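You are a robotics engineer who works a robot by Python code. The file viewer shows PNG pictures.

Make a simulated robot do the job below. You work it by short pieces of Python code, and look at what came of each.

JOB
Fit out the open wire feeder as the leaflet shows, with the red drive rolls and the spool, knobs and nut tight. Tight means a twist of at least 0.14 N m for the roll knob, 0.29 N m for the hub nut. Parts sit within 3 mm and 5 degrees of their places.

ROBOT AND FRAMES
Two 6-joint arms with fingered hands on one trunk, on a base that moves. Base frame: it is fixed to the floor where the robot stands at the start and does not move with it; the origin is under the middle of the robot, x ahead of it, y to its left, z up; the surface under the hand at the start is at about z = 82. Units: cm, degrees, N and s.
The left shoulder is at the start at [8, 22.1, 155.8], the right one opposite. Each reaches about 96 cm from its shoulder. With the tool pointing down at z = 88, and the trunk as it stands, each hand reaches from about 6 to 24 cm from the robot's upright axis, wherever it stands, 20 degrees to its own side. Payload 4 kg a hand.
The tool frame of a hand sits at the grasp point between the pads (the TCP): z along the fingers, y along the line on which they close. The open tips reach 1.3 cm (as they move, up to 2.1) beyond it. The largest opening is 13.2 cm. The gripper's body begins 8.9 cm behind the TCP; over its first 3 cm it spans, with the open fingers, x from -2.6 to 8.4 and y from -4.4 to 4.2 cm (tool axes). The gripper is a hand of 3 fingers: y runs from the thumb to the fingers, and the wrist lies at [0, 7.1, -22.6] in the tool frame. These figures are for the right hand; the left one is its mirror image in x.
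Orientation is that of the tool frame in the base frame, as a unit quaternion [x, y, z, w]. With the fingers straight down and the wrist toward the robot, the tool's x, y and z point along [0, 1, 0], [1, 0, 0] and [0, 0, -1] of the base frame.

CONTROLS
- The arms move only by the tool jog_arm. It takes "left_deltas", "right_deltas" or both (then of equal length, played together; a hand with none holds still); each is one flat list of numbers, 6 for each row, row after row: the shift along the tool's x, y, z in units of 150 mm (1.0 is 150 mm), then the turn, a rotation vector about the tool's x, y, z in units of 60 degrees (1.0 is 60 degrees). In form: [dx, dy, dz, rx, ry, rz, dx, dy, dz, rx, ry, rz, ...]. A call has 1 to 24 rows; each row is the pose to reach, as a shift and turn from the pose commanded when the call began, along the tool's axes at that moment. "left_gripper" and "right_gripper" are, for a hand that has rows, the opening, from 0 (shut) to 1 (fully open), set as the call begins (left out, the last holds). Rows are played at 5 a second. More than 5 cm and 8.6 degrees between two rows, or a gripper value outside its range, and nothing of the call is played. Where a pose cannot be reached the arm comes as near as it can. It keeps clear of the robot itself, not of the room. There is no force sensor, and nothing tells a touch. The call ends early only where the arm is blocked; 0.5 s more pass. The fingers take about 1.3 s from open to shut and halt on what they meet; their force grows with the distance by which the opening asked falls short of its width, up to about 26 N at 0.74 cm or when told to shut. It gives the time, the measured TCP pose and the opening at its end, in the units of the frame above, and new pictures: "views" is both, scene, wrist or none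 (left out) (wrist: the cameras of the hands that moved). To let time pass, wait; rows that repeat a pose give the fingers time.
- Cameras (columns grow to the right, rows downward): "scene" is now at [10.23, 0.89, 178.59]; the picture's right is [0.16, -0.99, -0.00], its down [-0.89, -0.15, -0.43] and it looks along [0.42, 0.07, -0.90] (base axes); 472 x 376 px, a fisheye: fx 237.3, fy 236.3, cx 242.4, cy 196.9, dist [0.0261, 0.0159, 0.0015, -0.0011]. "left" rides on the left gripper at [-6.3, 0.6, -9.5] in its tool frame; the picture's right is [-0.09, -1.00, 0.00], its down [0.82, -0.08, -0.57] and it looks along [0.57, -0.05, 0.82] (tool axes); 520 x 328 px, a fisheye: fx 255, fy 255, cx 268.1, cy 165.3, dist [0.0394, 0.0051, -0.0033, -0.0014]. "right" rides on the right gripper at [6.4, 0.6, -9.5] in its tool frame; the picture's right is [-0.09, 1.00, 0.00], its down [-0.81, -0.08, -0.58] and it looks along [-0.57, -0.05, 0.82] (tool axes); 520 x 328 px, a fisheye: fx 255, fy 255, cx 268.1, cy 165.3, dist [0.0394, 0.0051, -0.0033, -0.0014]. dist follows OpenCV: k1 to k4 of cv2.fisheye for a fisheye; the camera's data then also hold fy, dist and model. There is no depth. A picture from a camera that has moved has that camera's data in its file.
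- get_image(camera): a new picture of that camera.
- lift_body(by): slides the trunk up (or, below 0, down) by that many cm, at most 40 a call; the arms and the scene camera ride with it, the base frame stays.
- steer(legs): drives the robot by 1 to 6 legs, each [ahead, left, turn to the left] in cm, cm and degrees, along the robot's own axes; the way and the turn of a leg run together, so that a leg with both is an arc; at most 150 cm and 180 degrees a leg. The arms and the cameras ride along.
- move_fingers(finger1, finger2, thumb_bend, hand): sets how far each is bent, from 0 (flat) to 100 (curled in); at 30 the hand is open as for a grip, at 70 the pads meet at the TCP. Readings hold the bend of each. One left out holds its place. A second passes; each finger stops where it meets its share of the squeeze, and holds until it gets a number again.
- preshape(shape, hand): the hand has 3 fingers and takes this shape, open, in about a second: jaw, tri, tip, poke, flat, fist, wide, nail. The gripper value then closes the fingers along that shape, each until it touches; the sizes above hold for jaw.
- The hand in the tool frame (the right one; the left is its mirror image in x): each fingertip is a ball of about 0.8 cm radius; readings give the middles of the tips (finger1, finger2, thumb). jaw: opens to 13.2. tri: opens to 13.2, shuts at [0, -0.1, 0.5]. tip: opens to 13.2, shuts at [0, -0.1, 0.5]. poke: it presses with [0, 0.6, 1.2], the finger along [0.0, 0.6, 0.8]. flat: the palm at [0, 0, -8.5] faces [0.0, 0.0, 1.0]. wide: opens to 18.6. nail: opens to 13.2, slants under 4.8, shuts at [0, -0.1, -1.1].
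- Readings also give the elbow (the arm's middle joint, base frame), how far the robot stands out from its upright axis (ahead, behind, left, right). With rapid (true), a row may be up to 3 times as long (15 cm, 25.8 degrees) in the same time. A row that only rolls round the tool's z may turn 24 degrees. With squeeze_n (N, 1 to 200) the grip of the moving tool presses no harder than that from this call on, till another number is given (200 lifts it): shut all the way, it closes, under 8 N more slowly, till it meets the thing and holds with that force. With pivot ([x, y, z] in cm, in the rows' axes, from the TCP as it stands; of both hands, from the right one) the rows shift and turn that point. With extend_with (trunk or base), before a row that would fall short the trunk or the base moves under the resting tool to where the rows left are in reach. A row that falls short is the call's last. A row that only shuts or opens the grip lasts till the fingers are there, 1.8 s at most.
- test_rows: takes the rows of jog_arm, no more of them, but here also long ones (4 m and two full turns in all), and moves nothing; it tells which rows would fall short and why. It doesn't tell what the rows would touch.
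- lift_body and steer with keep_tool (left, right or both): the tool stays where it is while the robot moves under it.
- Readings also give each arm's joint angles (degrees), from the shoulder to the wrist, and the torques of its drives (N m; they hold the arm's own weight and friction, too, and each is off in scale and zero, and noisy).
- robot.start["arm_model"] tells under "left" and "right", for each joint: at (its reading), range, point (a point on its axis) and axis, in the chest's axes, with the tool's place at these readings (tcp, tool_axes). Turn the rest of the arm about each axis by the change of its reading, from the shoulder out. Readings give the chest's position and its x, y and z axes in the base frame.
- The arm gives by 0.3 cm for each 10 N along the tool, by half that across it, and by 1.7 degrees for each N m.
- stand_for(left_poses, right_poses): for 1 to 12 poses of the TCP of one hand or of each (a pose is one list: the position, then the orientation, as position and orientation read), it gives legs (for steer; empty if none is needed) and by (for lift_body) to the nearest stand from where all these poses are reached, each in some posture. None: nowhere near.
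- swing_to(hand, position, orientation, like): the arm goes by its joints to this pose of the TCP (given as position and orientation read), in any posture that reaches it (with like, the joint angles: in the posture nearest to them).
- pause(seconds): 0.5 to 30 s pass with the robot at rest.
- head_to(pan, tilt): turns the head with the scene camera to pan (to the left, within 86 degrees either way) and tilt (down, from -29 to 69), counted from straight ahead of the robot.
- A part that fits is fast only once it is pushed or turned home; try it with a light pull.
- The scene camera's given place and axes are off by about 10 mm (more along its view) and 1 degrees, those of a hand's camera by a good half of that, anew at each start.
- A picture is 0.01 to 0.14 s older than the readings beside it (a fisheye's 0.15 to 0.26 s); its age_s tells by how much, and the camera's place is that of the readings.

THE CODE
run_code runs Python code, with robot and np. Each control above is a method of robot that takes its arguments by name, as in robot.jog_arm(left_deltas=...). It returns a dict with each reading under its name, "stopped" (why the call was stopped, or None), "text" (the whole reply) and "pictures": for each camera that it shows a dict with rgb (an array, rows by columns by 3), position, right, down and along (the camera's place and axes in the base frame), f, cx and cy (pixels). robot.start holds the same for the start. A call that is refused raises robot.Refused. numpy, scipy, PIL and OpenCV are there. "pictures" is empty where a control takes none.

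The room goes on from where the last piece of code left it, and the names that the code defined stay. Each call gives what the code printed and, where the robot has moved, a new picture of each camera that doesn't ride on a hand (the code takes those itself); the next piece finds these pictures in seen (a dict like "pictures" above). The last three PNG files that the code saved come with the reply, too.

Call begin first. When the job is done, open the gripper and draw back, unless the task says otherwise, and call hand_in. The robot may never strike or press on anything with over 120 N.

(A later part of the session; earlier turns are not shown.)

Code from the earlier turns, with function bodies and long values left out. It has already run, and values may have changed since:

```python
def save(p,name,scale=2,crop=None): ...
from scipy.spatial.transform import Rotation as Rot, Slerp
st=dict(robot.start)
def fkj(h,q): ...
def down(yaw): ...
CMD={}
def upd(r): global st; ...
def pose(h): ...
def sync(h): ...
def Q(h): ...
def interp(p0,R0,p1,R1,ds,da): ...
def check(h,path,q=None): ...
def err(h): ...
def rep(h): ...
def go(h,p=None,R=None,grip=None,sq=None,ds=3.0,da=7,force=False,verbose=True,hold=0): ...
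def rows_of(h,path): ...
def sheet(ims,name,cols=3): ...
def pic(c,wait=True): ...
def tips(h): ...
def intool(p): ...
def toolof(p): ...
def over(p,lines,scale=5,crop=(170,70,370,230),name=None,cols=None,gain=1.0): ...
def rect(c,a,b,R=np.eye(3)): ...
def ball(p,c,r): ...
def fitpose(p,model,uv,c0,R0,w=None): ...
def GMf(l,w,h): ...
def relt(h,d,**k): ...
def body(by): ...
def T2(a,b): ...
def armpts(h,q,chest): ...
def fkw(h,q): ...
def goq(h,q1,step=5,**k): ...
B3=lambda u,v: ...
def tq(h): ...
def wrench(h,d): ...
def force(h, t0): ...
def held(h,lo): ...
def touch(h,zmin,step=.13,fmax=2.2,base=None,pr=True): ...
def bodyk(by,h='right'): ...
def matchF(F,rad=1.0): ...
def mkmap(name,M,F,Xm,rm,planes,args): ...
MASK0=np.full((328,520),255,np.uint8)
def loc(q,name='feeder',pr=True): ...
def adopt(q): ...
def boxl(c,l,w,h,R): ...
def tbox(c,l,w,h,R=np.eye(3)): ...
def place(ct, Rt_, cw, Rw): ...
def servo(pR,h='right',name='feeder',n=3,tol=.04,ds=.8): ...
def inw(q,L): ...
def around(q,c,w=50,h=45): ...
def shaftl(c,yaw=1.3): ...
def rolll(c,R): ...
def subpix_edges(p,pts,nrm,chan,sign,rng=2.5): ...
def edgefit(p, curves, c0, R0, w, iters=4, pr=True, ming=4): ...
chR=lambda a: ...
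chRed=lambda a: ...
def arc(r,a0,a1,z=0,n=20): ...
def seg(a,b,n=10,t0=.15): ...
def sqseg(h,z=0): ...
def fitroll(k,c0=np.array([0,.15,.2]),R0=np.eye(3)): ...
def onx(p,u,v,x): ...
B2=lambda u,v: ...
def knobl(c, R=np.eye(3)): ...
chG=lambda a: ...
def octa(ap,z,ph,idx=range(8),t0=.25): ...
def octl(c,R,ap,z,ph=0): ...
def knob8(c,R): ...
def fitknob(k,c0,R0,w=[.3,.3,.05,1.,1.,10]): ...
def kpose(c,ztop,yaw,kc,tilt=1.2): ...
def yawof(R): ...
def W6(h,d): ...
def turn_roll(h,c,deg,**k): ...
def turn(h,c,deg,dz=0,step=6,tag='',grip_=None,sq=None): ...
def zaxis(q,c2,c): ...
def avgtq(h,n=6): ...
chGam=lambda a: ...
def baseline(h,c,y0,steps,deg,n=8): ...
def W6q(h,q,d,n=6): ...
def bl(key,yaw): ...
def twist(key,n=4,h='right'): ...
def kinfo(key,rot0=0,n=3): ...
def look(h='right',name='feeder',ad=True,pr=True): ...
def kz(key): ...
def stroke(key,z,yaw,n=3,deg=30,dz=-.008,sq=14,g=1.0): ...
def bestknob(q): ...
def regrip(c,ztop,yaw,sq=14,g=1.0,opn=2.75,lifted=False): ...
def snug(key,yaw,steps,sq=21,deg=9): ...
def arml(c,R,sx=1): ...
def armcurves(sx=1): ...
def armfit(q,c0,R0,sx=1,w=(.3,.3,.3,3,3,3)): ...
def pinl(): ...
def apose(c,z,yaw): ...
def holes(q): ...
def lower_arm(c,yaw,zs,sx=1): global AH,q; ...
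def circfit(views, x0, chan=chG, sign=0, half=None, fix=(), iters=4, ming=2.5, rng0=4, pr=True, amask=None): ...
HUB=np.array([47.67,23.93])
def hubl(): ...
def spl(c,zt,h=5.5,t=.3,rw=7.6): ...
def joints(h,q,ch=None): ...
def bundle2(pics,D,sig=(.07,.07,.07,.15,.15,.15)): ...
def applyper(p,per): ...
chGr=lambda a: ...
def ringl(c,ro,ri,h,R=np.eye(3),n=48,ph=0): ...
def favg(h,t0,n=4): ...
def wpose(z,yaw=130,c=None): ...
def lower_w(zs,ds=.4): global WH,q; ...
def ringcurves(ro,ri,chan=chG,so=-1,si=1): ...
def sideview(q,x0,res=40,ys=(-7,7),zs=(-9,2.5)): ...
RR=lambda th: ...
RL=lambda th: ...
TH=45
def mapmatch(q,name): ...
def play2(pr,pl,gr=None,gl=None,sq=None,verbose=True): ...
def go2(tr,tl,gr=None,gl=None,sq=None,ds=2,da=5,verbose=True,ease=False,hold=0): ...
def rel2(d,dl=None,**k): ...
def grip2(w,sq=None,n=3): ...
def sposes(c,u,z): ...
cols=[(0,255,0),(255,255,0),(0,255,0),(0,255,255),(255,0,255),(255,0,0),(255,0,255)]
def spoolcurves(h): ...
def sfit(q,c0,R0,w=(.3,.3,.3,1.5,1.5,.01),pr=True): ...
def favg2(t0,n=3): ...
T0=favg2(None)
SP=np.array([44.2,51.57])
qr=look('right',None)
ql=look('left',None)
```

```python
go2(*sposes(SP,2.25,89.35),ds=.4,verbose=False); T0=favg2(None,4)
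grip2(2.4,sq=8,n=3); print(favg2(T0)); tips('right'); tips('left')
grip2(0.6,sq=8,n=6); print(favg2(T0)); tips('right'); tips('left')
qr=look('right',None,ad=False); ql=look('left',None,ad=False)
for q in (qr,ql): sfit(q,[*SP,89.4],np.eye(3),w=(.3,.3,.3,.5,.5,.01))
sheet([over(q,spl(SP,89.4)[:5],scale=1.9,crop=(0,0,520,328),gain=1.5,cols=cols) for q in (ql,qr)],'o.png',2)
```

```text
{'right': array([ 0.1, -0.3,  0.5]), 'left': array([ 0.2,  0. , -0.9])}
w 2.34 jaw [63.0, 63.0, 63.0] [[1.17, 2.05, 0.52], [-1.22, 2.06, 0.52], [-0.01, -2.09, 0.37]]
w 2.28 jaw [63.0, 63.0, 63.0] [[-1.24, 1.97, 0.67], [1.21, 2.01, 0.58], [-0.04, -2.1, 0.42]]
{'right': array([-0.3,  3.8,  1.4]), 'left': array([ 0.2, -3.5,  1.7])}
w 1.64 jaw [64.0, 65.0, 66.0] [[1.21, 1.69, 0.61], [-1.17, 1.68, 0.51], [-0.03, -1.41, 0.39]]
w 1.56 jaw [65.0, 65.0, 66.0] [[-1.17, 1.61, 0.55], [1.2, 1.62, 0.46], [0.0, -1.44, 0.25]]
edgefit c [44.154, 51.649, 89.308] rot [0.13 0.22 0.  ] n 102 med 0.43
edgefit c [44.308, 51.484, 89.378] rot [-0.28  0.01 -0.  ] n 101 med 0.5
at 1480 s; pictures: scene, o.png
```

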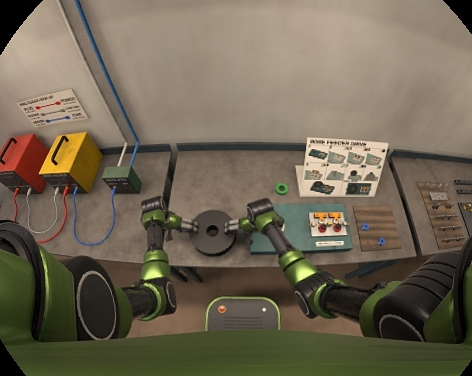

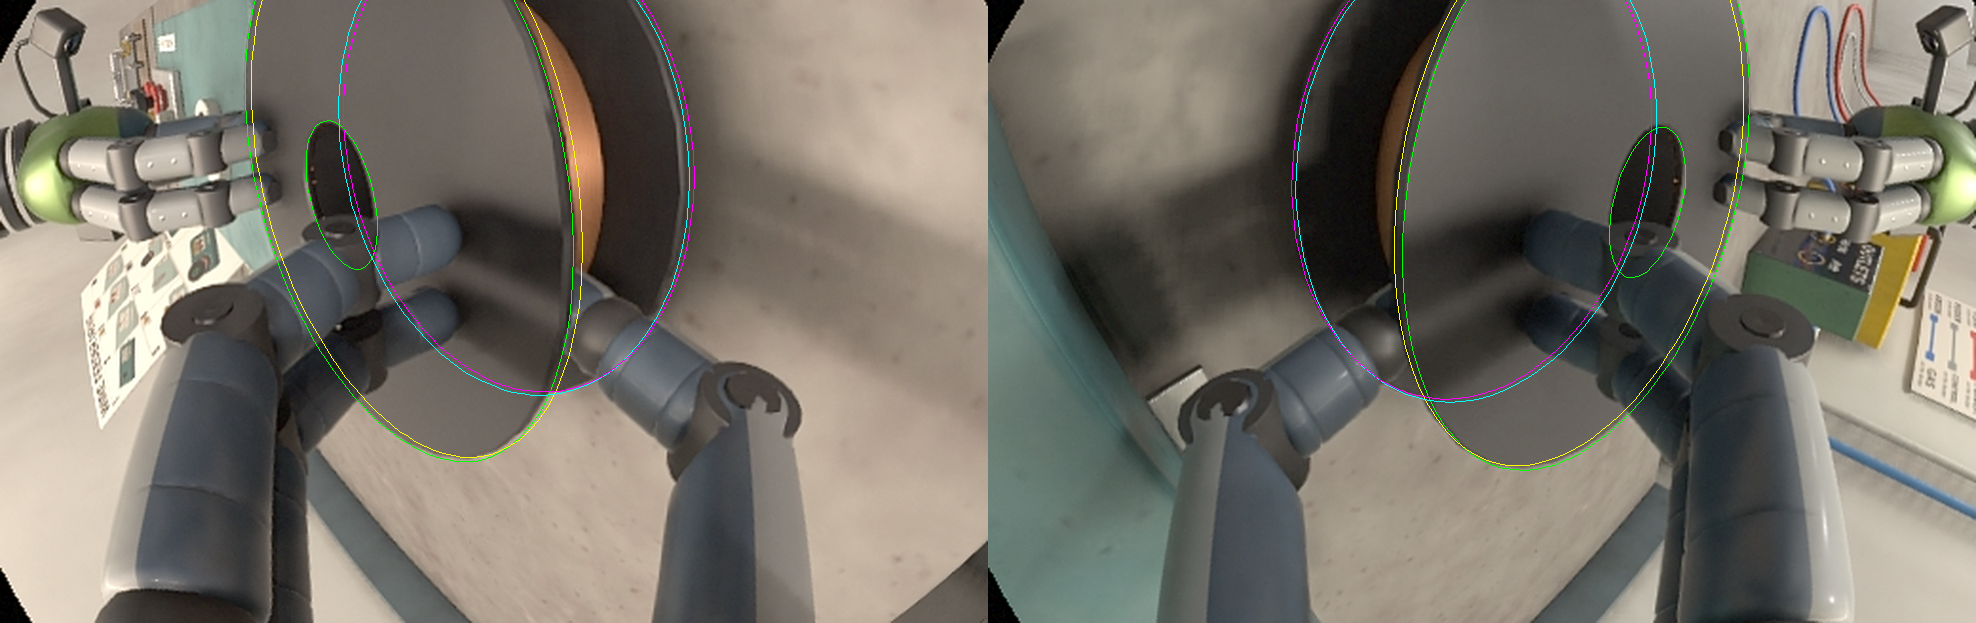

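```python
grip2(0.25,sq=16,n=4); print(favg2(T0)); tips('right'); tips('left')
for k in range(4):
    rel2(np.array([0,0,.3]),ds=.15,verbose=False); print(k,pose('right')[0],pose('left')[0],favg2(T0,2)); tips('right'); tips('left')
qr=look('right',None,ad=False); ql=look('left',None,ad=False)
FS=[sfit(q,[*SP,90.4],np.eye(3),w=(.3,.3,.5,1.5,1.5,.01)) for q in (qr,ql)]
sheet([over(q,spl(SP,90.4)[:5],scale=1.9,crop=(0,0,520,328),gain=1.5,cols=cols) for q in (ql,qr)],'o.png',2)
```

```text
{'right': array([-0.5,  3.6,  2.3]), 'left': array([ 0.9, -3.7,  2.1])}
w 1.53 jaw [65.0, 65.0, 66.0] [[1.17, 1.7, 0.57], [-1.17, 1.68, 0.51], [-0.05, -1.32, 0.3]]
w 1.58 jaw [65.0, 66.0, 66.0] [[-1.17, 1.61, 0.55], [1.2, 1.62, 0.46], [0.02, -1.34, 0.33]]
0 [44.19 43.77 89.41] [44.1  59.28 89.56] {'right': array([-2.6,  0.4, -0.3]), 'left': array([ 0.7, -2.2, -4.8])}
w 1.5 jaw [66.0, 66.0, 66.0] [[1.1, 1.56, 0.49], [-1.27, 1.47, 0.52], [-0.03, -1.4, 0.33]]
w 1.44 jaw [67.0, 67.0, 66.0] [[-1.17, 1.41, 0.5], [1.17, 1.41, 0.55], [0.01, -1.51, 0.3]]
1 [44.27 44.01 89.57] [44.32 59.31 89.56] {'right': array([-1.2, -2.2, -4. ]), 'left': array([-0.3, -0. , -9.1])}
w 1.52 jaw [68.0, 68.0, 65.0] [[1.24, 1.22, 0.29], [-1.19, 1.23, 0.36], [0.03, -1.58, 0.38]]
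w 1.43 jaw [68.0, 68.0, 65.0] [[-1.15, 1.15, 0.44], [1.21, 1.15, 0.42], [-0.04, -1.62, 0.46]]
2 [44.21 44.04 90.01] [44.24 59.34 89.91] {'right': array([ 0.1, -0.1, -6.8]), 'left': array([ -0.1,  -1.1, -12. ])}
w 1.52 jaw [69.0, 68.0, 65.0] [[1.23, 1.24, 0.34], [-1.19, 1.23, 0.36], [0.03, -1.58, 0.38]]
w 1.41 jaw [68.0, 68.0, 65.0] [[-1.15, 1.15, 0.44], [1.21, 1.15, 0.42], [-0.04, -1.62, 0.46]]
3 [44.32 43.91 90.08] [44.14 59.28 90.15] {'right': array([ 0.1,  2.7, -6.8]), 'left': array([  0.1,  -3.7, -11.6])}
w 1.47 jaw [68.0, 68.0, 65.0] [[1.23, 1.24, 0.34], [-1.13, 1.28, 0.42], [0.03, -1.58, 0.38]]
w 1.36 jaw [68.0, 68.0, 65.0] [[-1.22, 1.17, 0.48], [1.21, 1.15, 0.42], [-0.04, -1.62, 0.46]]
edgefit c [44.311, 51.582, 89.917] rot [ 0.19 -0.1   0.  ] n 99 med 0.42
edgefit c [44.489, 51.243, 89.984] rot [-0.97 -0.26 -0.  ] n 100 med 0.42
at 1491 s; pictures: scene, o.png
```

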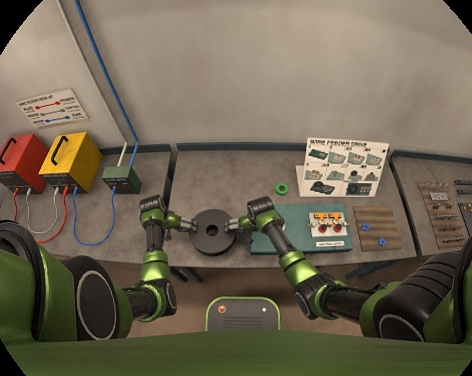

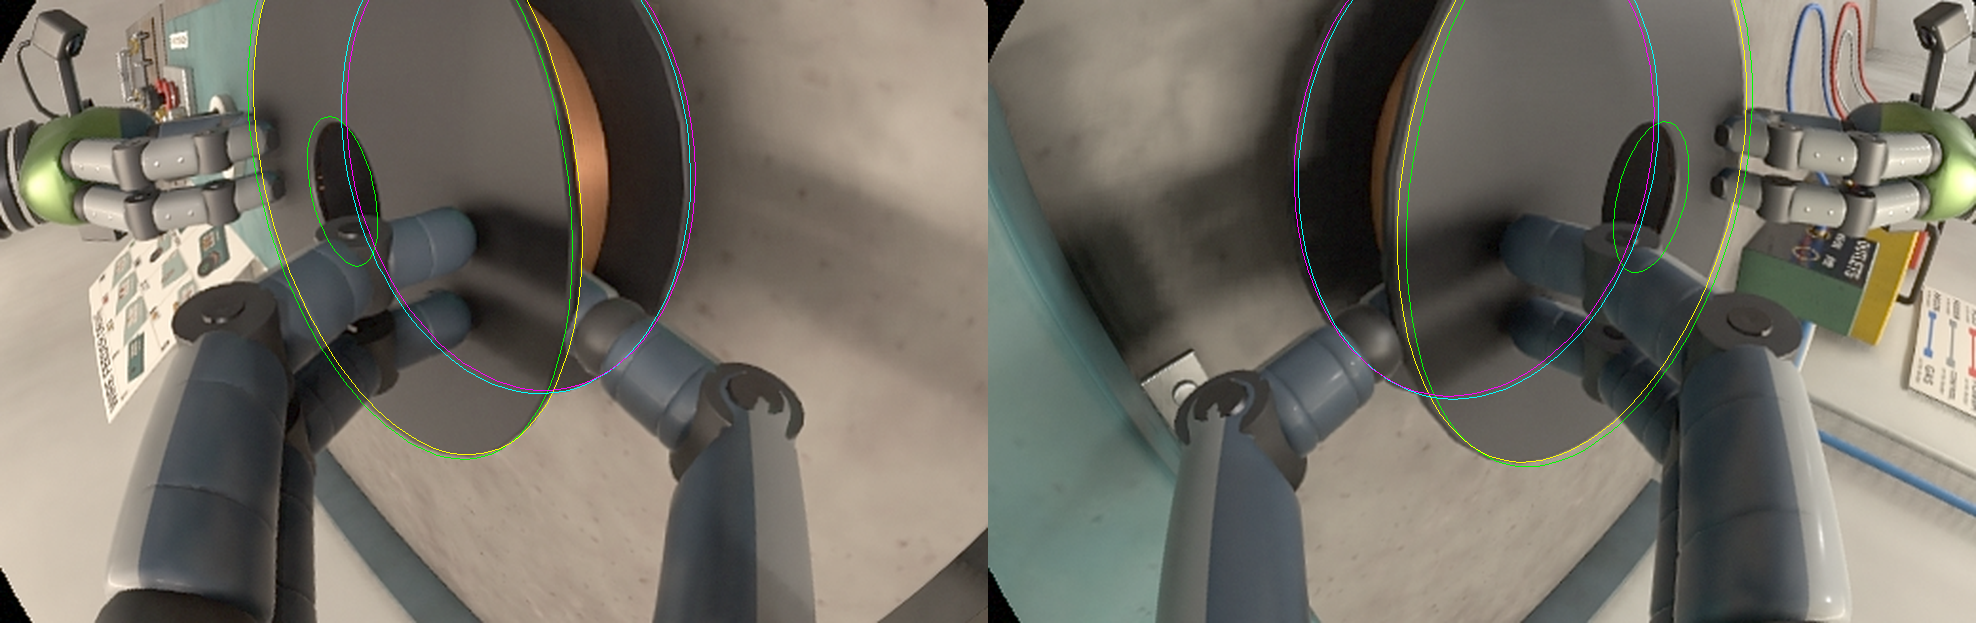

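```python
rel2(np.array([0,0,1.]),ds=.25,verbose=True)
SH={}
def sin_(pr=True):
    global qr,ql
    qr=look('right',None,ad=False); ql=look('left',None,ad=False)
    for q in (qr,ql):
        h=q['cam']
        if h not in SH:
            c,R=FS[0 if h=='right' else 1]; c=c+[0,0,1]; SH[h]=(q['Rt'].T@(c-q['t']),q['Rt'].T@R)
        c,R=edgefit(intool(q),spoolcurves(h),SH[h][0],SH[h][1],[.3,.3,.3,1.5,1.5,1.5],pr=False,ming=2.5); SH[h]=(c,R)
        cw=q['Rt']@c+q['t']; Rw=q['Rt']@R
        if pr: print(h,'in tool',c,'world',cw,'axis',np.round(np.degrees(Rw[:2,2]),1),'w',st[h+'_gripper_width'],'thumb',st[h+'_fingertips'][2])
sin_(); print(favg2(T0))
upd(robot.pause(seconds=8)); sin_(); print(favg2(T0))
def spl3(c,R): return [np.array(l)@R.T+c for l in spl([0,0],0)[:5]]
sheet([over(intool(q),spl3(*SH[q['cam']]),scale=1.9,crop=(0,0,520,328),gain=1.5,cols=cols) for q in (ql,qr)],'o.png',2)
```

```text
r p [44.27 43.85 91.43] yaw 89.5 err [ 0.07  0.03 -0.12] [ 0.28  0.24 -0.27] w 1.5 q [-25   6   0  76   5 -79 -66] t 1491.9
l p [44.3  59.27 91.35] yaw 269.7 err [ 0.1  -0.05 -0.2 ] [-0.18 -0.09 -0.21] w 1.44 q [  16    2    0   80    5  -83 -107] t 1491.9
right in tool [-0.06  5.23  5.79] world [44.38 51.61 91.09] axis [-0.1 -1.1] w 1.47 thumb [0.03, -1.58, 0.38]
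left in tool [0.16 5.31 5.92] world [44.37 51.35 91.13] axis [-0.3  0.7] w 1.45 thumb [0.08, -1.56, 0.2]
{'right': array([ 2.5,  3.4, -8.3]), 'left': array([ -1.1,  -3.6, -13.2])}
right in tool [-0.07  5.25  5.8 ] world [44.4  51.62 91.1 ] axis [-0.1 -1.1] w 1.46 thumb [0.03, -1.58, 0.38]
left in tool [0.15 5.33 5.93] world [44.35 51.34 91.15] axis [-0.2  0.6] w 1.43 thumb [0.08, -1.56, 0.2]
{'right': array([ 2.6,  3.1, -9.5]), 'left': array([ -1.1,  -2.7, -12.5])}
at 1505 s; pictures: scene, o.png
```

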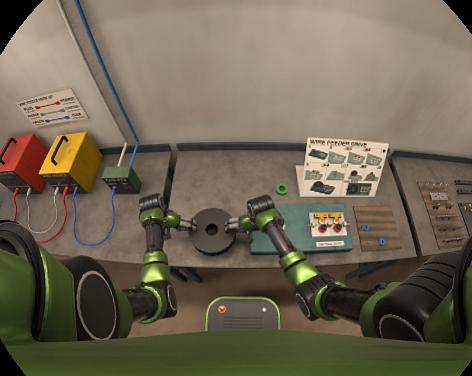

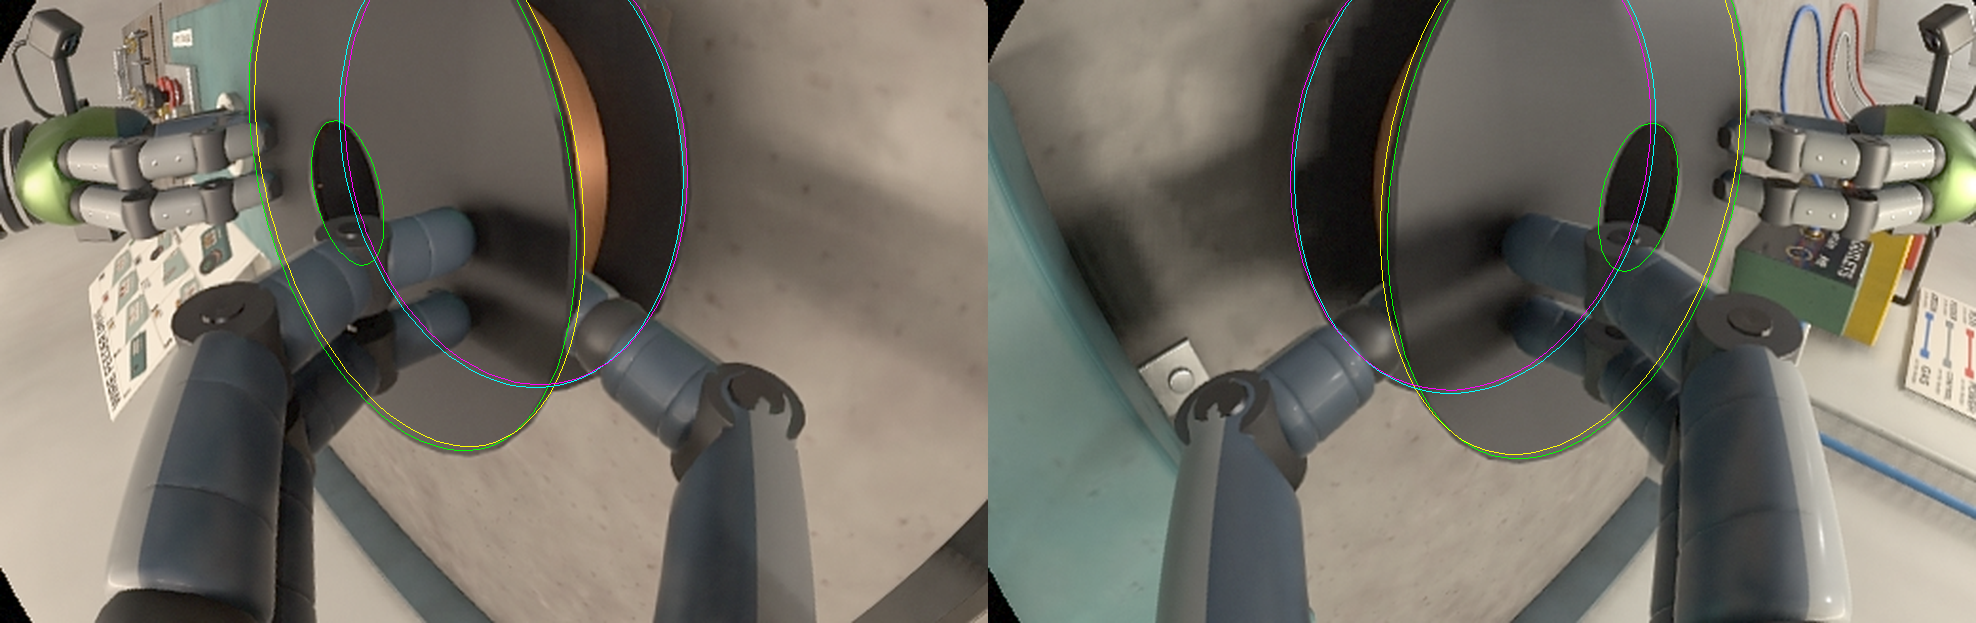

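```python
rel2(np.array([0,0,5.]),ds=.7,ease=True); sin_()
rel2(np.array([0,0,5.9]),ds=.7,ease=True); sin_(); print(favg2(T0,1))
sheet([over(intool(q),spl3(*SH[q['cam']]),scale=1.9,crop=(0,0,520,328),gain=1.5,cols=cols) for q in (ql,qr)],'o.png',2)
```

```text
r p [44.45 43.88 96.48] yaw 89.9 err [ 0.25  0.06 -0.07] [0.03 0.38 0.28] w 1.38 q [-25   5   0  86   5 -88 -65] t 1508.2
l p [44.15 59.36 96.46] yaw 270.3 err [-0.05  0.04 -0.09] [-0.03 -0.08  0.41] w 1.43 q [  16    0    0   91    5  -92 -106] t 1508.2
right in tool [-0.04  5.35  5.76] world [44.42 51.73 96.15] axis [-0.1 -0.4] w 1.38 thumb [-0.02, -1.43, 0.44]
left in tool [0.22 5.33 5.93] world [44.45 51.34 96.04] axis [0.3 0.9] w 1.43 thumb [0.08, -1.56, 0.2]
r p [ 44.4   43.87 102.2 ] yaw 89.8 err [ 0.2   0.05 -0.25] [0.03 0.32 0.13] w 1.39 q [-25   4   0  96   5 -98 -64] t 1512.2
l p [ 44.29  59.3  102.37] yaw 270.1 err [ 0.09 -0.02 -0.08] [-0.03 -0.06  0.15] w 1.43 q [  16    0    0  100    5 -102 -105] t 1512.2
right in tool [-0.09  5.38  5.77] world [ 44.47  51.64 101.94] axis [ 0.  -0.6] w 1.39 thumb [-0.02, -1.43, 0.44]
left in tool [0.19 5.32 5.97] world [ 44.49  51.28 101.93] axis [0.2 0.8] w 1.43 thumb [0.08, -1.56, 0.2]
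{'right': array([ 0.9, -0. , -7.4]), 'left': array([ -0.3,  -0.9, -13.8])}
at 1514 s; pictures: scene, o.png
```

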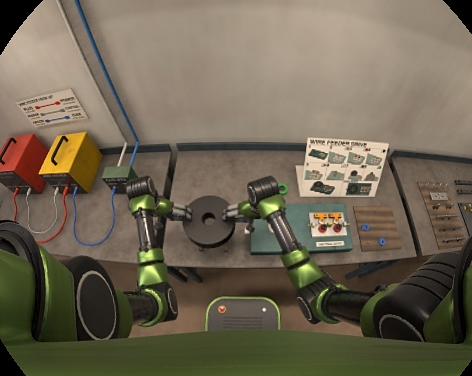

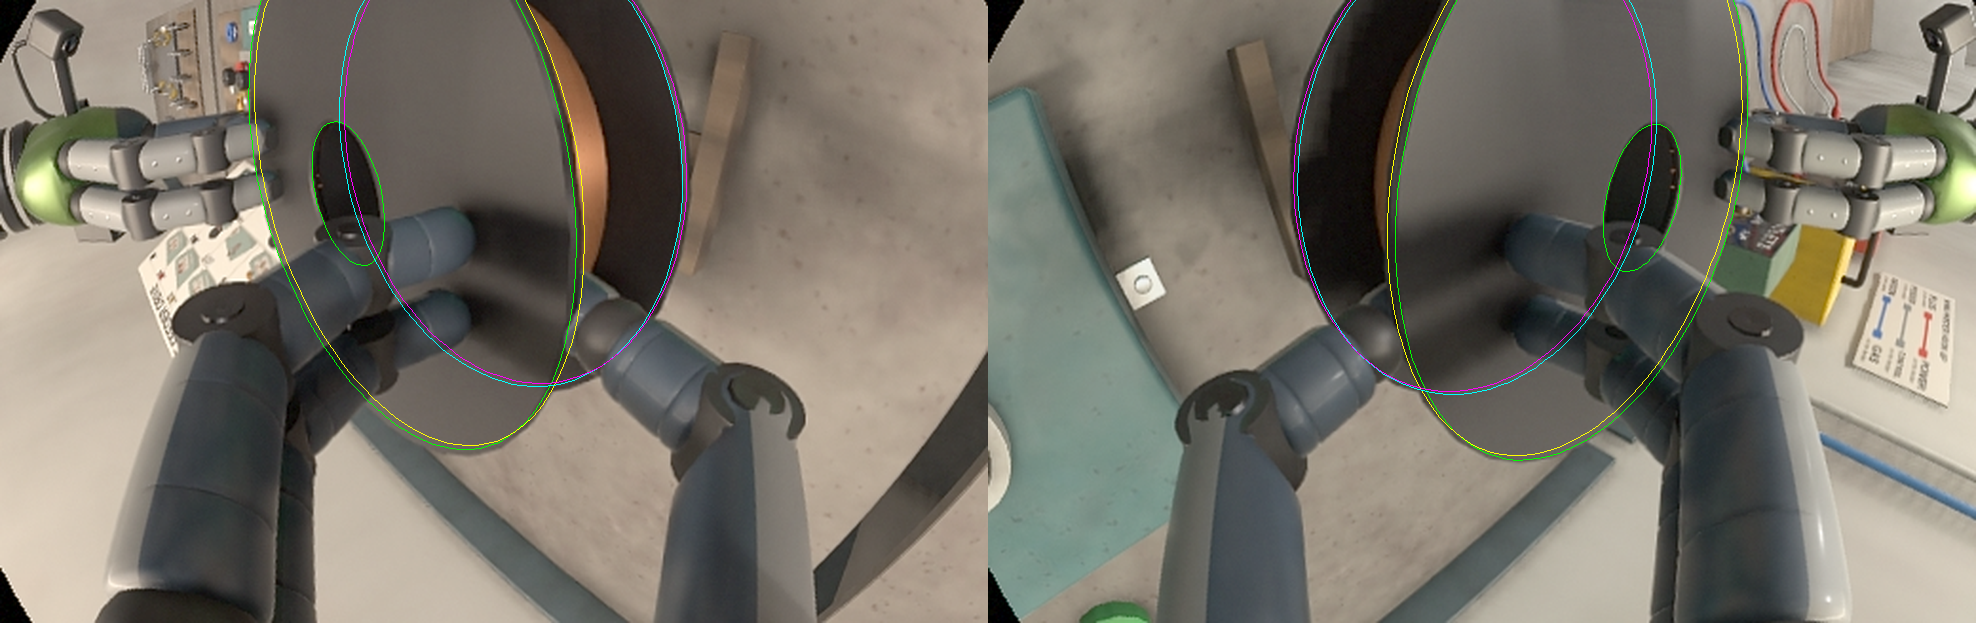

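```python
rel2(np.array([0,.04,.3]),np.array([0,-.04,.3]),ds=.3,verbose=False)
D_=np.array([3.19,-27.53,0])
for k in range(3):
    rel2(D_/3,ds=.9,ease=True,verbose=False); sin_(); print(favg2(T0,1))
    if min(st['right_gripper_width'],st['left_gripper_width'])<1.0 or max(SH[h][0][1]+SH[h][0][2] for h in SH)>11.9: print('SLIPPING'); break
qr=look('right','feeder',ad=False); ql=look('left','feeder',ad=False)
sheet([over(q,inw(q,spl3(*SH[q['cam']]))+hubl(),scale=1.9,crop=(0,0,520,328),gain=1.5) for q in (ql,qr)],'o.png',2)
s=pic('scene'); save(s,'s.png',8,crop=(230,170,350,260))
```

```text
right in tool [-0.06  5.34  5.78] world [ 45.47  42.52 102.33] axis [-0.   0.1] w 1.39 thumb [-0.02, -1.43, 0.44]
left in tool [0.22 5.35 5.88] world [ 45.56  42.21 102.27] axis [0.1 1.4] w 1.49 thumb [0.08, -1.56, 0.2]
{'right': array([ 1. , -2.1, -9.4]), 'left': array([  0.7,   0.6, -12.4])}
right in tool [-0.05  5.37  5.76] world [ 46.64  33.22 102.35] axis [0.  0.2] w 1.39 thumb [-0.02, -1.43, 0.44]
left in tool [0.21 5.35 5.87] world [ 46.63  32.93 102.29] axis [0.  1.2] w 1.49 thumb [0.08, -1.56, 0.2]
{'right': array([ 2.1, -1.5, -9.2]), 'left': array([  0. ,  -1.3, -14.9])}
right in tool [-0.05  5.36  5.83] world [ 47.63  23.94 102.24] axis [-0.2  0.2] w 1.42 thumb [0.05, -1.48, 0.35]
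left in tool [0.23 5.39 5.85] world [ 47.66  23.7  102.22] axis [-0.2  1.4] w 1.5 thumb [0.01, -1.71, 0.31]
{'right': array([ 1.3, -0.6, -9.8]), 'left': array([  0.7,  -2.1, -14. ])}
loc n 13 / 13 corr [-0.04  0.06  0.12  0.02 -0.01  0.03] tool [ 47.54  16.12 102.71] rot [-0.2   0.19  0.01] cmd [ 47.39  16.33 102.75]
few 0
at 1532 s; pictures: scene, o.png, s.png
```

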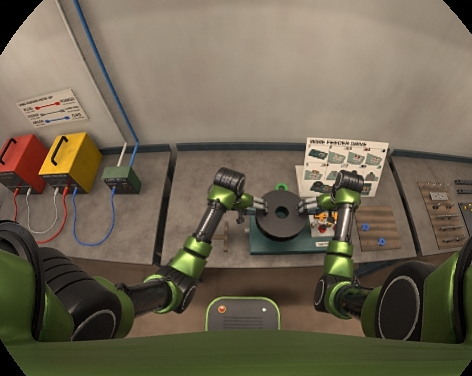

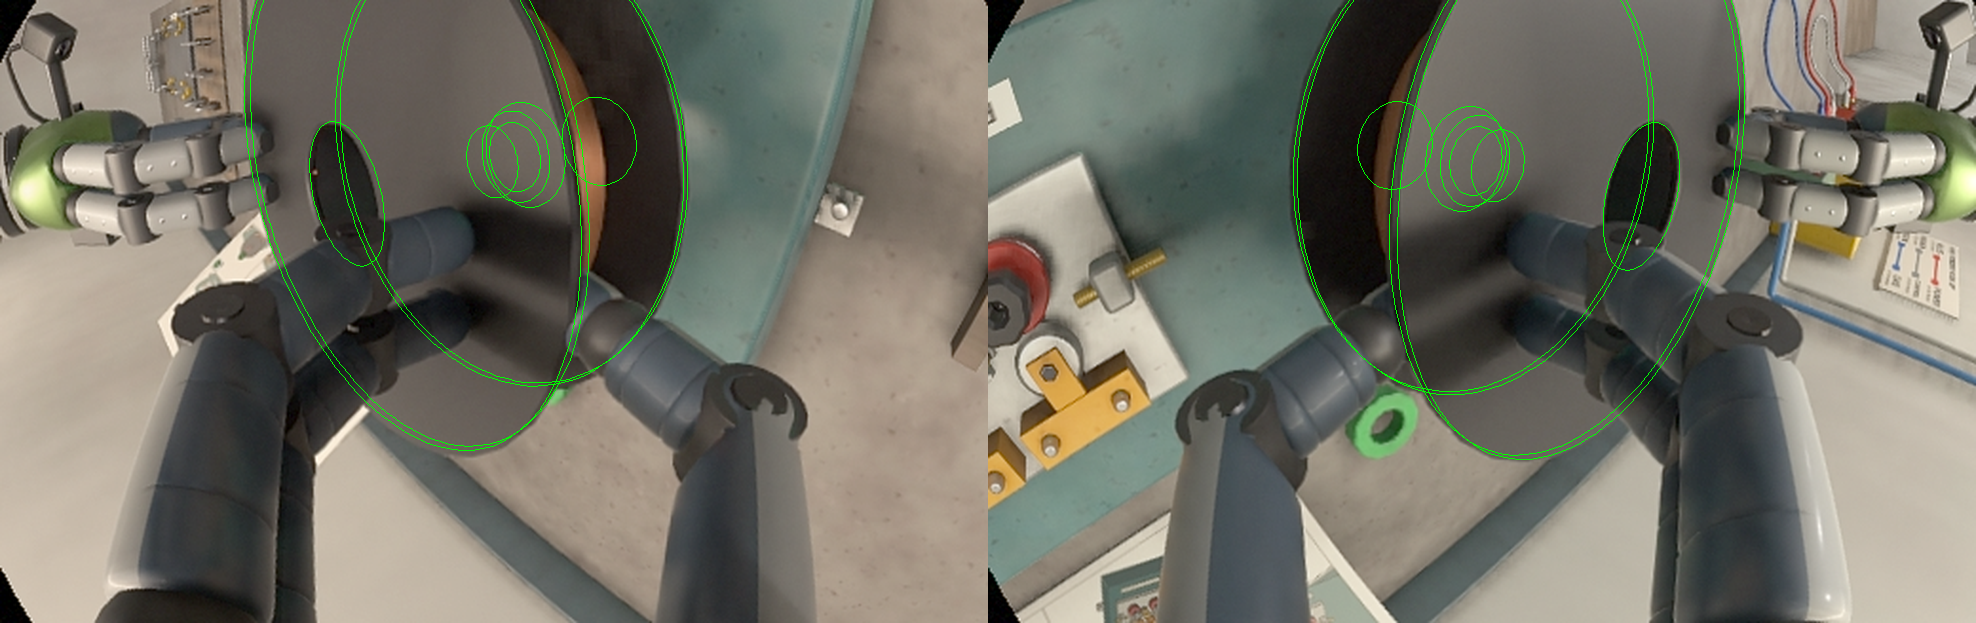

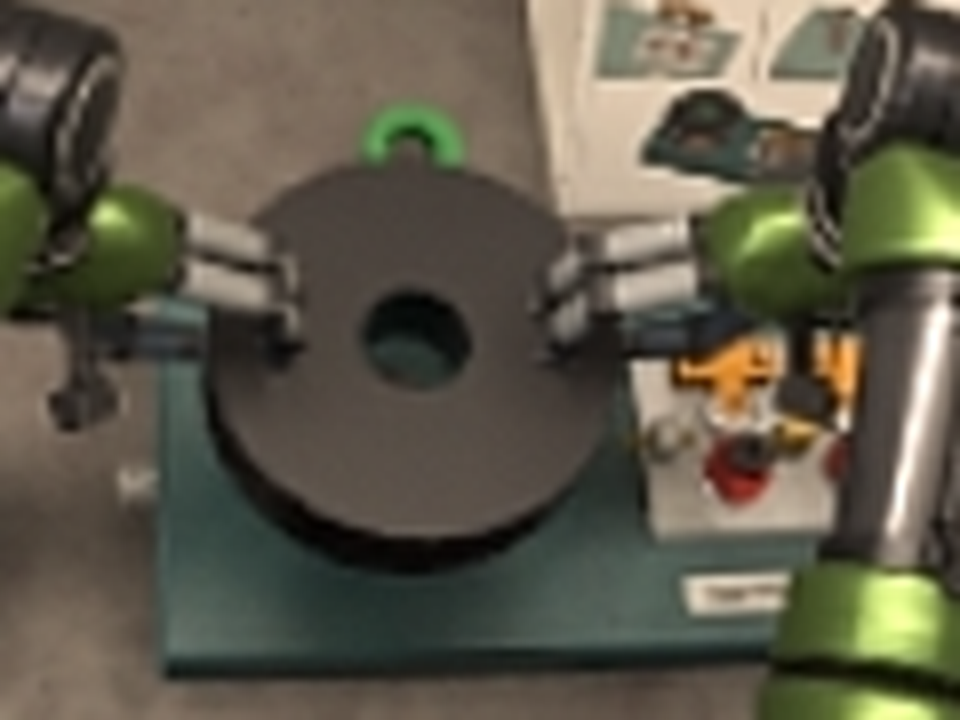

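```python
def sworld(pr=True):
    global qr,ql
    out=[]
    qr=look('right','feeder',ad=False,pr=False); ql=look('left',None,ad=False)
    for q in (qr,ql):
        h=q['cam']; SH[h]=edgefit(intool(q),spoolcurves(h),SH[h][0],SH[h][1],[.3,.3,.3,1.5,1.5,1.5],pr=False,ming=2.5)
        out.append(np.r_[q['Rt']@SH[h][0]+q['t'],np.degrees((q['Rt']@SH[h][1])[:2,2])])
    m=np.mean(out,0)
    if pr: print('spool off',m[:2]-HUB,'top %.2f'%m[2],'tilt',np.round(m[3:],1),'w',st['right_gripper_width'],st['left_gripper_width'],'inhand',SH['right'][0],SH['left'][0])
    return m
m=sworld()
d=np.r_[HUB-m[:2],-2.3]; rel2(d,ds=.5,ease=True,verbose=False); m=sworld(); T1=favg2(None,3)
for k in range(6):
    d=np.r_[np.clip((HUB-m[:2])*.6,-.1,.1),-.35]; rel2(d,ds=.2,verbose=False); m=sworld(); f_=favg2(T1,1); print(f_)
    if f_['right'][2]+f_['left'][2]>8: print('CONTACT'); break
```

```text
spool off [-0.06 -0.06] top 102.29 tilt [-0.2  0.8] w 1.42 1.5 inhand [-0.04  5.36  5.83] [0.22 5.39 5.84]
spool off [ 0.01 -0.01] top 100.00 tilt [-0.1  0.8] w 1.42 1.5 inhand [-0.04  5.38  5.8 ] [0.22 5.39 5.87]
spool off [ 0.06 -0.02] top 99.62 tilt [-0.2  1. ] w 1.42 1.5 inhand [-0.06  5.36  5.81] [0.19 5.4  5.87]
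{'right': array([ 0.5, -1. , -1.5]), 'left': array([-0.9,  0.2, -1.5])}
spool off [-0.01 -0.01] top 99.33 tilt [-0.2  0.9] w 1.42 1.5 inhand [-0.05  5.37  5.8 ] [0.18 5.39 5.85]
{'right': array([ 0.5, -2.1,  0.1]), 'left': array([-0.5,  0.8, -0.6])}
spool off [ 0.04 -0.01] top 98.87 tilt [0.1 0.7] w 1.42 1.5 inhand [-0.01  5.38  5.78] [0.23 5.37 5.89]
{'right': array([-1.2, -1.3,  0.3]), 'left': array([ 0.9,  1.1, -2.3])}
spool off [-0.03 -0.01] top 98.58 tilt [0.2 0.6] w 1.42 1.51 inhand [-0.06  5.37  5.79] [0.22 5.42 5.87]
{'right': array([ 1.3, -1.3, -2.1]), 'left': array([-0.7,  1.7,  0.6])}
spool off [0.03 0.05] top 98.27 tilt [0.  0.5] w 1.42 1.51 inhand [-0.06  5.38  5.81] [0.22 5.43 5.84]
{'right': array([ 0.5, -2.1, -0.8]), 'left': array([ 0. ,  1.4, -0.2])}
spool off [0.07 0.07] top 97.99 tilt [-0.6  0.4] w 1.42 1.51 inhand [-0.1   5.38  5.81] [0.2  5.45 5.8 ]
{'right': array([ 1.5,  0.1, -0.7]), 'left': array([ 1. ,  2.7, -0.1])}
at 1552 s; pictures: scene
```

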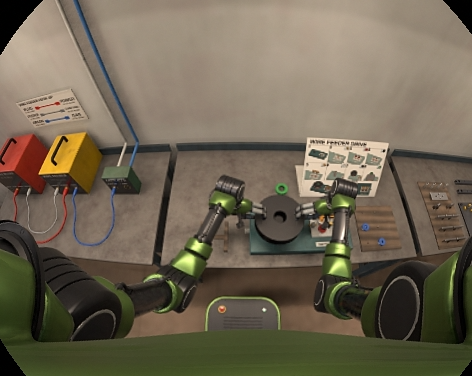

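```python
for k in range(14):
    dz=-.7 if m[2]>95 else -.3
    d=np.r_[np.clip((HUB-m[:2])*.5,-.08,.08),dz]; rel2(d,ds=.25,verbose=False); m=sworld(); f_=favg2(T1,1); print(f_)
    if f_['right'][2]+f_['left'][2]>12 or m[2]<93.4: print('CONTACT'); break
tips('right'); tips('left')
sheet([over(q,inw(q,spl3(*SH[q['cam']]))[:3]+hubl()[-1:],scale=1.9,crop=(0,0,520,328),gain=1.5) for q in (ql,qr)],'o.png',2)
```

```text
spool off [0.07 0.07] top 97.33 tilt [-1.   0.4] w 1.41 1.52 inhand [-0.08  5.39  5.82] [0.19 5.47 5.78]
{'right': array([ 2.3,  0.4, -1. ]), 'left': array([1.6, 4. , 2.6])}
spool off [-0.    0.06] top 96.62 tilt [-1.   0.3] w 1.41 1.52 inhand [-0.12  5.4   5.83] [0.19 5.44 5.82]
{'right': array([ 3.3,  0.6, -0.8]), 'left': array([2.3, 3.9, 1.6])}
spool off [0.08 0.11] top 95.82 tilt [-0.7  0.4] w 1.42 1.52 inhand [-0.09  5.42  5.83] [0.25 5.41 5.83]
{'right': array([ 1. , -0.7,  0.2]), 'left': array([2.7, 5.6, 1.6])}
few 4
spool off [0.08 0.13] top 95.15 tilt [-1.   0.3] w 1.42 1.52 inhand [-0.11  5.45  5.83] [0.22 5.47 5.81]
{'right': array([ 3. ,  2.8, -0.8]), 'left': array([2.3, 4.4, 3.7])}
few 3
spool off [0.06 0.08] top 94.46 tilt [-1.3  0.3] w 1.41 1.53 inhand [-0.14  5.5   5.84] [0.19 5.45 5.8 ]
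{'right': array([ 5. ,  3.2, -0.4]), 'left': array([3.8, 7. , 3.6])}
few 1
spool off [0.08 0.02] top 94.23 tilt [-1.1 -0. ] w 1.49 1.54 inhand [-0.12  5.53  5.8 ] [0.2  5.42 5.79]
{'right': array([ 3.5,  2.5, -0.1]), 'left': array([4.2, 9.3, 4.2])}
few 3
spool off [0.08 0.06] top 93.90 tilt [-1.   0.1] w 1.49 1.54 inhand [-0.17  5.55  5.8 ] [0.18 5.4  5.82]
{'right': array([ 5.2,  4. , -0.6]), 'left': array([3.8, 7.2, 4.7])}
few 1
spool off [0.12 0.07] top 93.62 tilt [-1.2 -0. ] w 1.51 1.54 inhand [-0.21  5.55  5.81] [0.21 5.41 5.84]
{'right': array([ 5.8,  3.4, -1.3]), 'left': array([ 5.4, 10.1,  6. ])}
few 4
spool off [0.06 0.03] top 93.57 tilt [-0.8  0.1] w 1.57 1.55 inhand [-0.13  5.59  5.77] [0.21 5.43 5.8 ]
{'right': array([7.1, 5.2, 0.9]), 'left': array([ 6.1, 10.5,  9.3])}
few 4
spool off [0.06 0.03] top 93.57 tilt [-0.1 -0. ] w 1.57 1.6 inhand [-0.21  5.65  5.8 ] [0.2  5.45 5.8 ]
{'right': array([6.6, 5.4, 7.1]), 'left': array([ 4.7, 11. , 16.3])}
CONTACT
w 1.57 jaw [66.0, 65.0, 66.0] [[1.21, 1.54, 0.51], [-1.15, 1.61, 0.5], [0.07, -1.24, 0.27]]
w 1.6 jaw [67.0, 67.0, 65.0] [[-1.17, 1.35, 0.36], [1.22, 1.33, 0.56], [0.04, -1.52, 0.22]]
at 1576 s; pictures: scene, o.png
```

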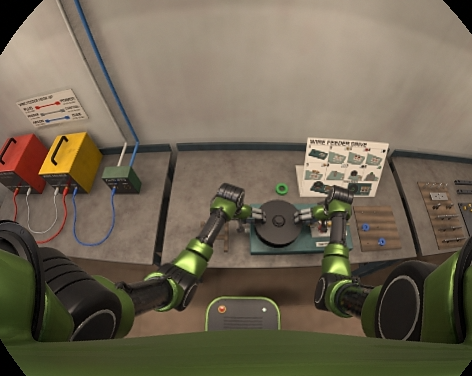

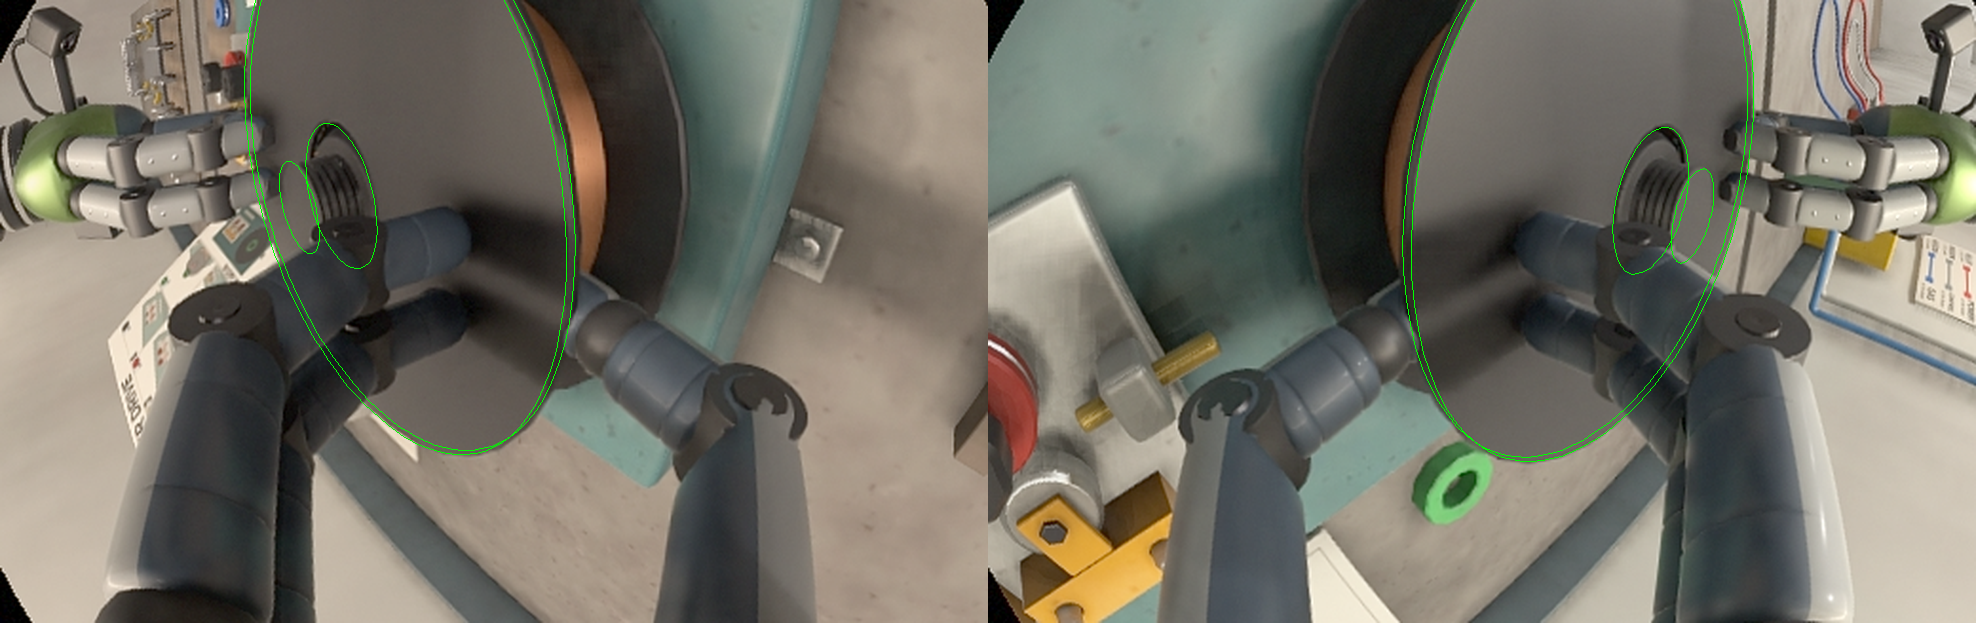

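```python
rel2(np.array([.12,.18,0.05]),ds=.2,verbose=False); print(favg2(T1,1))
grip2(3.3,sq=16,n=5); tips('right'); tips('left'); print(favg2(T1,1))
sync('right'); sync('left'); rep('right'); rep('left')
go2(*sposes(HUB,2.0,93.6),ds=.3,verbose=False); T2=favg2(None,2)
go2(*sposes(HUB,-.4,93.7),ds=.4); print(favg2(T2,2))
qr=look('right',None); ql=look('left',None)
sheet([over(q,spl(HUB,93.57)[:3],scale=1.9,crop=(0,0,520,328),gain=1.5) for q in (ql,qr)],'o.png',2)
```

```text
{'right': array([2.6, 1.9, 8.4]), 'left': array([ 3.5,  8.5, 14.3])}
w 3.42 jaw [60.0, 60.0, 60.0] [[1.25, 2.45, 0.47], [-1.25, 2.48, 0.49], [-0.03, -2.53, 0.41]]
w 3.35 jaw [60.0, 60.0, 60.0] [[-1.19, 2.46, 0.45], [1.15, 2.47, 0.54], [0.04, -2.53, 0.39]]
{'right': array([-0.9,  1.8,  6.9]), 'left': array([-0.5,  2.8, 14.6])}
r p [47.36 16.26 93.33] yaw 89.9 err [0. 0. 0.] [0. 0. 0.] w 3.42 q [  14    6    0   79    5  -86 -104] t 1580.1
l p [47.18 31.64 93.41] yaw 270.2 err [0. 0. 0.] [0. 0. 0.] w 3.35 q [-23   9   0  74   4 -82 -67] t 1580.1
r p [47.63 13.45 93.8 ] yaw 89.8 err [-0.04 -0.08  0.1 ] [ 0.03  0.15 -0.06] w 3.42 q [  18    7    0   78    5  -86 -108] t 1583.9
l p [47.72 34.3  93.6 ] yaw 269.8 err [ 0.05 -0.03 -0.1 ] [ 0.08  0.02 -0.26] w 3.35 q [-20   9   0  76   5 -83 -71] t 1583.9
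{'right': array([-0. ,  0.2, -0.7]), 'left': array([-0.1,  0.6,  0.7])}
at 1586 s; pictures: scene, o.png
```

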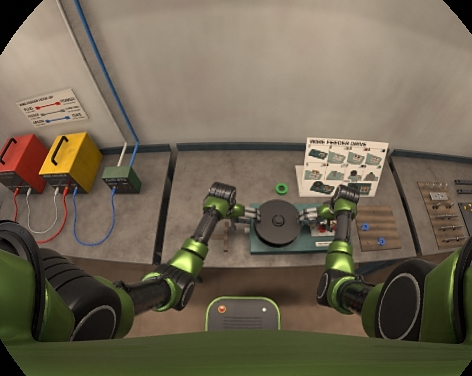

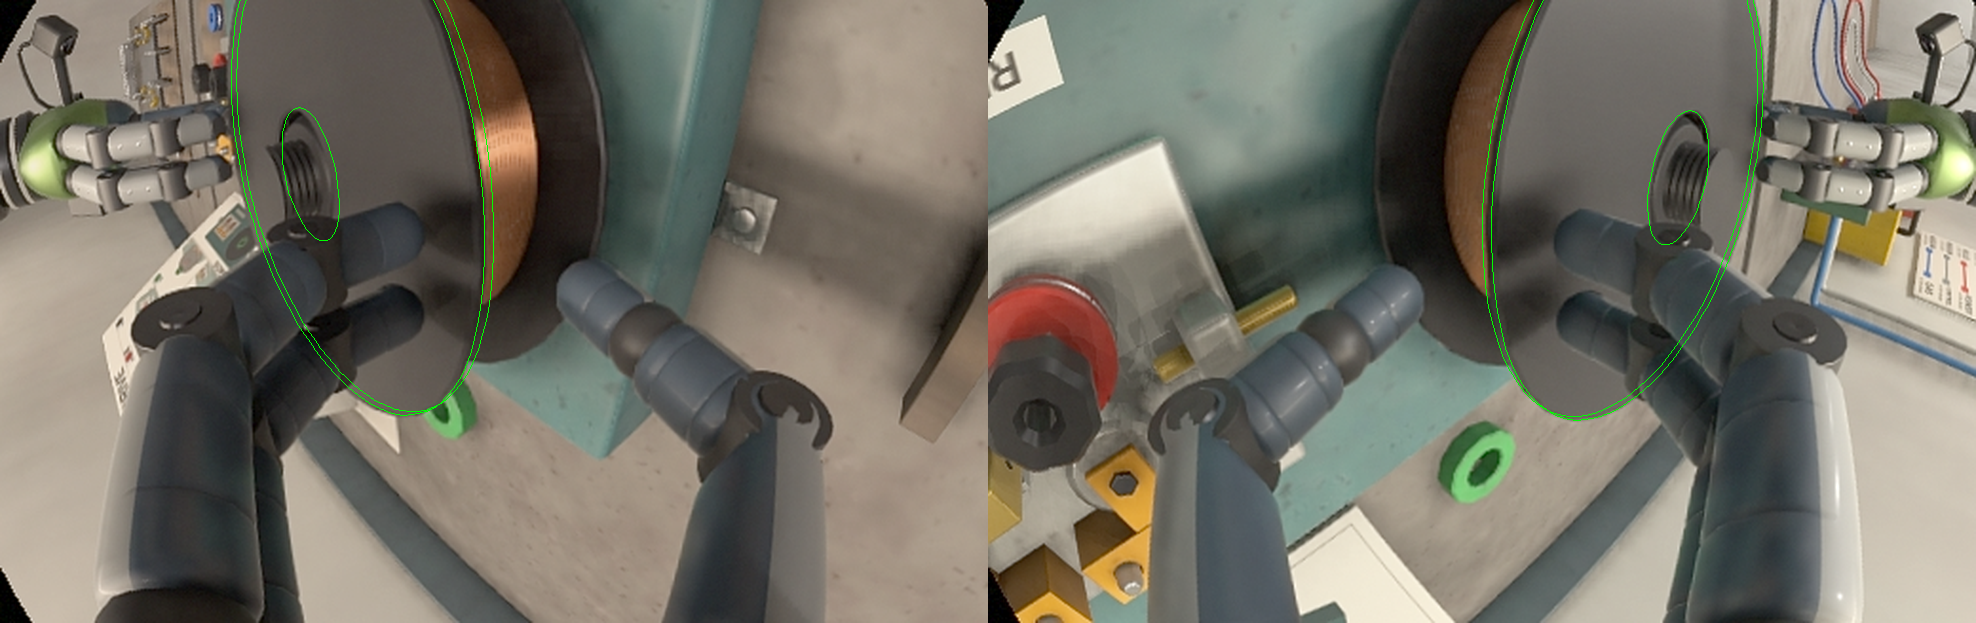

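```python
go2(*sposes(HUB,-.8,98),ds=.8,verbose=False)
go2(*sposes(HUB,-1,103),ds=2)
go('left',[44.16,66,104],RL(45)); sync('left')
goq('left',[95,5,0,100,0,-70,0],step=5)
go('right',[46,15,104],down(100),grip=8.2/13.2,sq=20)
PV=[]
for p,y in (([44,20,102],105),([44,26,101],130),([48,22,100],150)):
    go('right',p,down(y)); PV.append(look('right','feeder'))
F_=circfit(PV,[*HUB,93.6,10],amask=MASK0); Hh=circfit(PV,[*HUB,93.6,2.65],amask=MASK0,sign=1); T=circfit(PV,[*HUB,95.18,1.6],half=70)
sheet([over(q,spl(HUB,93.6)[:3]+hubl()[-1:],scale=1.5,crop=(0,0,520,328),gain=1.5) for q in PV],'o.png',2)
```

```text
r p [ 47.63  12.92 102.93] yaw 90.3 err [-0.04 -0.01 -0.07] [-0.08 -0.36 -0.03] w 3.42 q [  19    6    0   94    5 -102 -107] t 1588.8
l p [ 47.67  34.85 103.06] yaw 269.7 err [ 0.   -0.08  0.06] [ 0.18 -0.09 -0.21] w 3.35 q [-19   7   0  93   5 -99 -71] t 1588.8
l p [ 43.95  66.05 103.85] yaw 269.7 err [-0.21  0.05 -0.15] [ 0.08 -0.09 -0.21] w 3.35 q [  25    4    0   98    5 -104 -114] t 1591.6
l p [  1.07 120.28 113.98] yaw 94.9 err [-0.1  -0.22  0.23] [0.17 0.21 0.25] w 3.35 q [ 95   5   0 101   0 -70   0] t 1599.3
r p [ 45.84  15.27 104.13] yaw 99.6 err [-0.16  0.27  0.13] [ 0.14 -0.33 -0.36] w 8.13 q [ -10    1    0  106  -41 -102 -100] t 1601.2
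r p [ 43.83  20.04 102.07] yaw 104.9 err [-0.17  0.04  0.07] [-0.21 -0.14 -0.07] w 8.13 q [ -18   -2    0  105  -41 -102  -96] t 1602.8
loc n 113 / 150 corr [ 0.03  0.07  0.08 -0.01 -0.03  0.03] tool [ 43.86  20.06 102.01] rot [-0.25 -0.15 -0.1 ] cmd [ 44.  20. 102.]
r p [ 43.88  26.15 100.99] yaw 130.0 err [-0.12  0.15 -0.01] [-0.    0.   -0.01] w 8.13 q [ -26   -3    0  104  -39  -90 -108] t 1604.5
loc n 9 / 9 corr [-0.03 -0.07  0.02 -0.06  0.02 -0.03] tool [ 43.93  26.05 100.98] rot [-0.02 -0.05  0.03] cmd [ 44.  26. 101.]
r p [48.2  21.99 99.95] yaw 149.7 err [ 0.2  -0.01 -0.05] [ 0.47 -0.13 -0.25] w 8.13 q [ -16   -3    0  102  -29  -72 -131] t 1606.2
loc n 16 / 16 corr [-0.04 -0.06  0.06 -0.07  0.   -0.03] tool [48.18 21.93 99.8 ] rot [ 0.3  -0.21 -0.31] cmd [ 48.  22. 100.]
circ [47.697, 23.968, 93.429, 10.065] sd [0.014, 0.009, 0.028, 0.016] n 151 med 0.39
circ [47.686, 23.942, 93.533, 2.685] sd [0.009, 0.006, 0.019, 0.004] n 172 med 0.3
circ [47.8, 23.983, 94.931, 1.616] sd [0.015, 0.011, 0.047, 0.014] n 70 med 0.22
at 1607 s; pictures: scene, o.png
```

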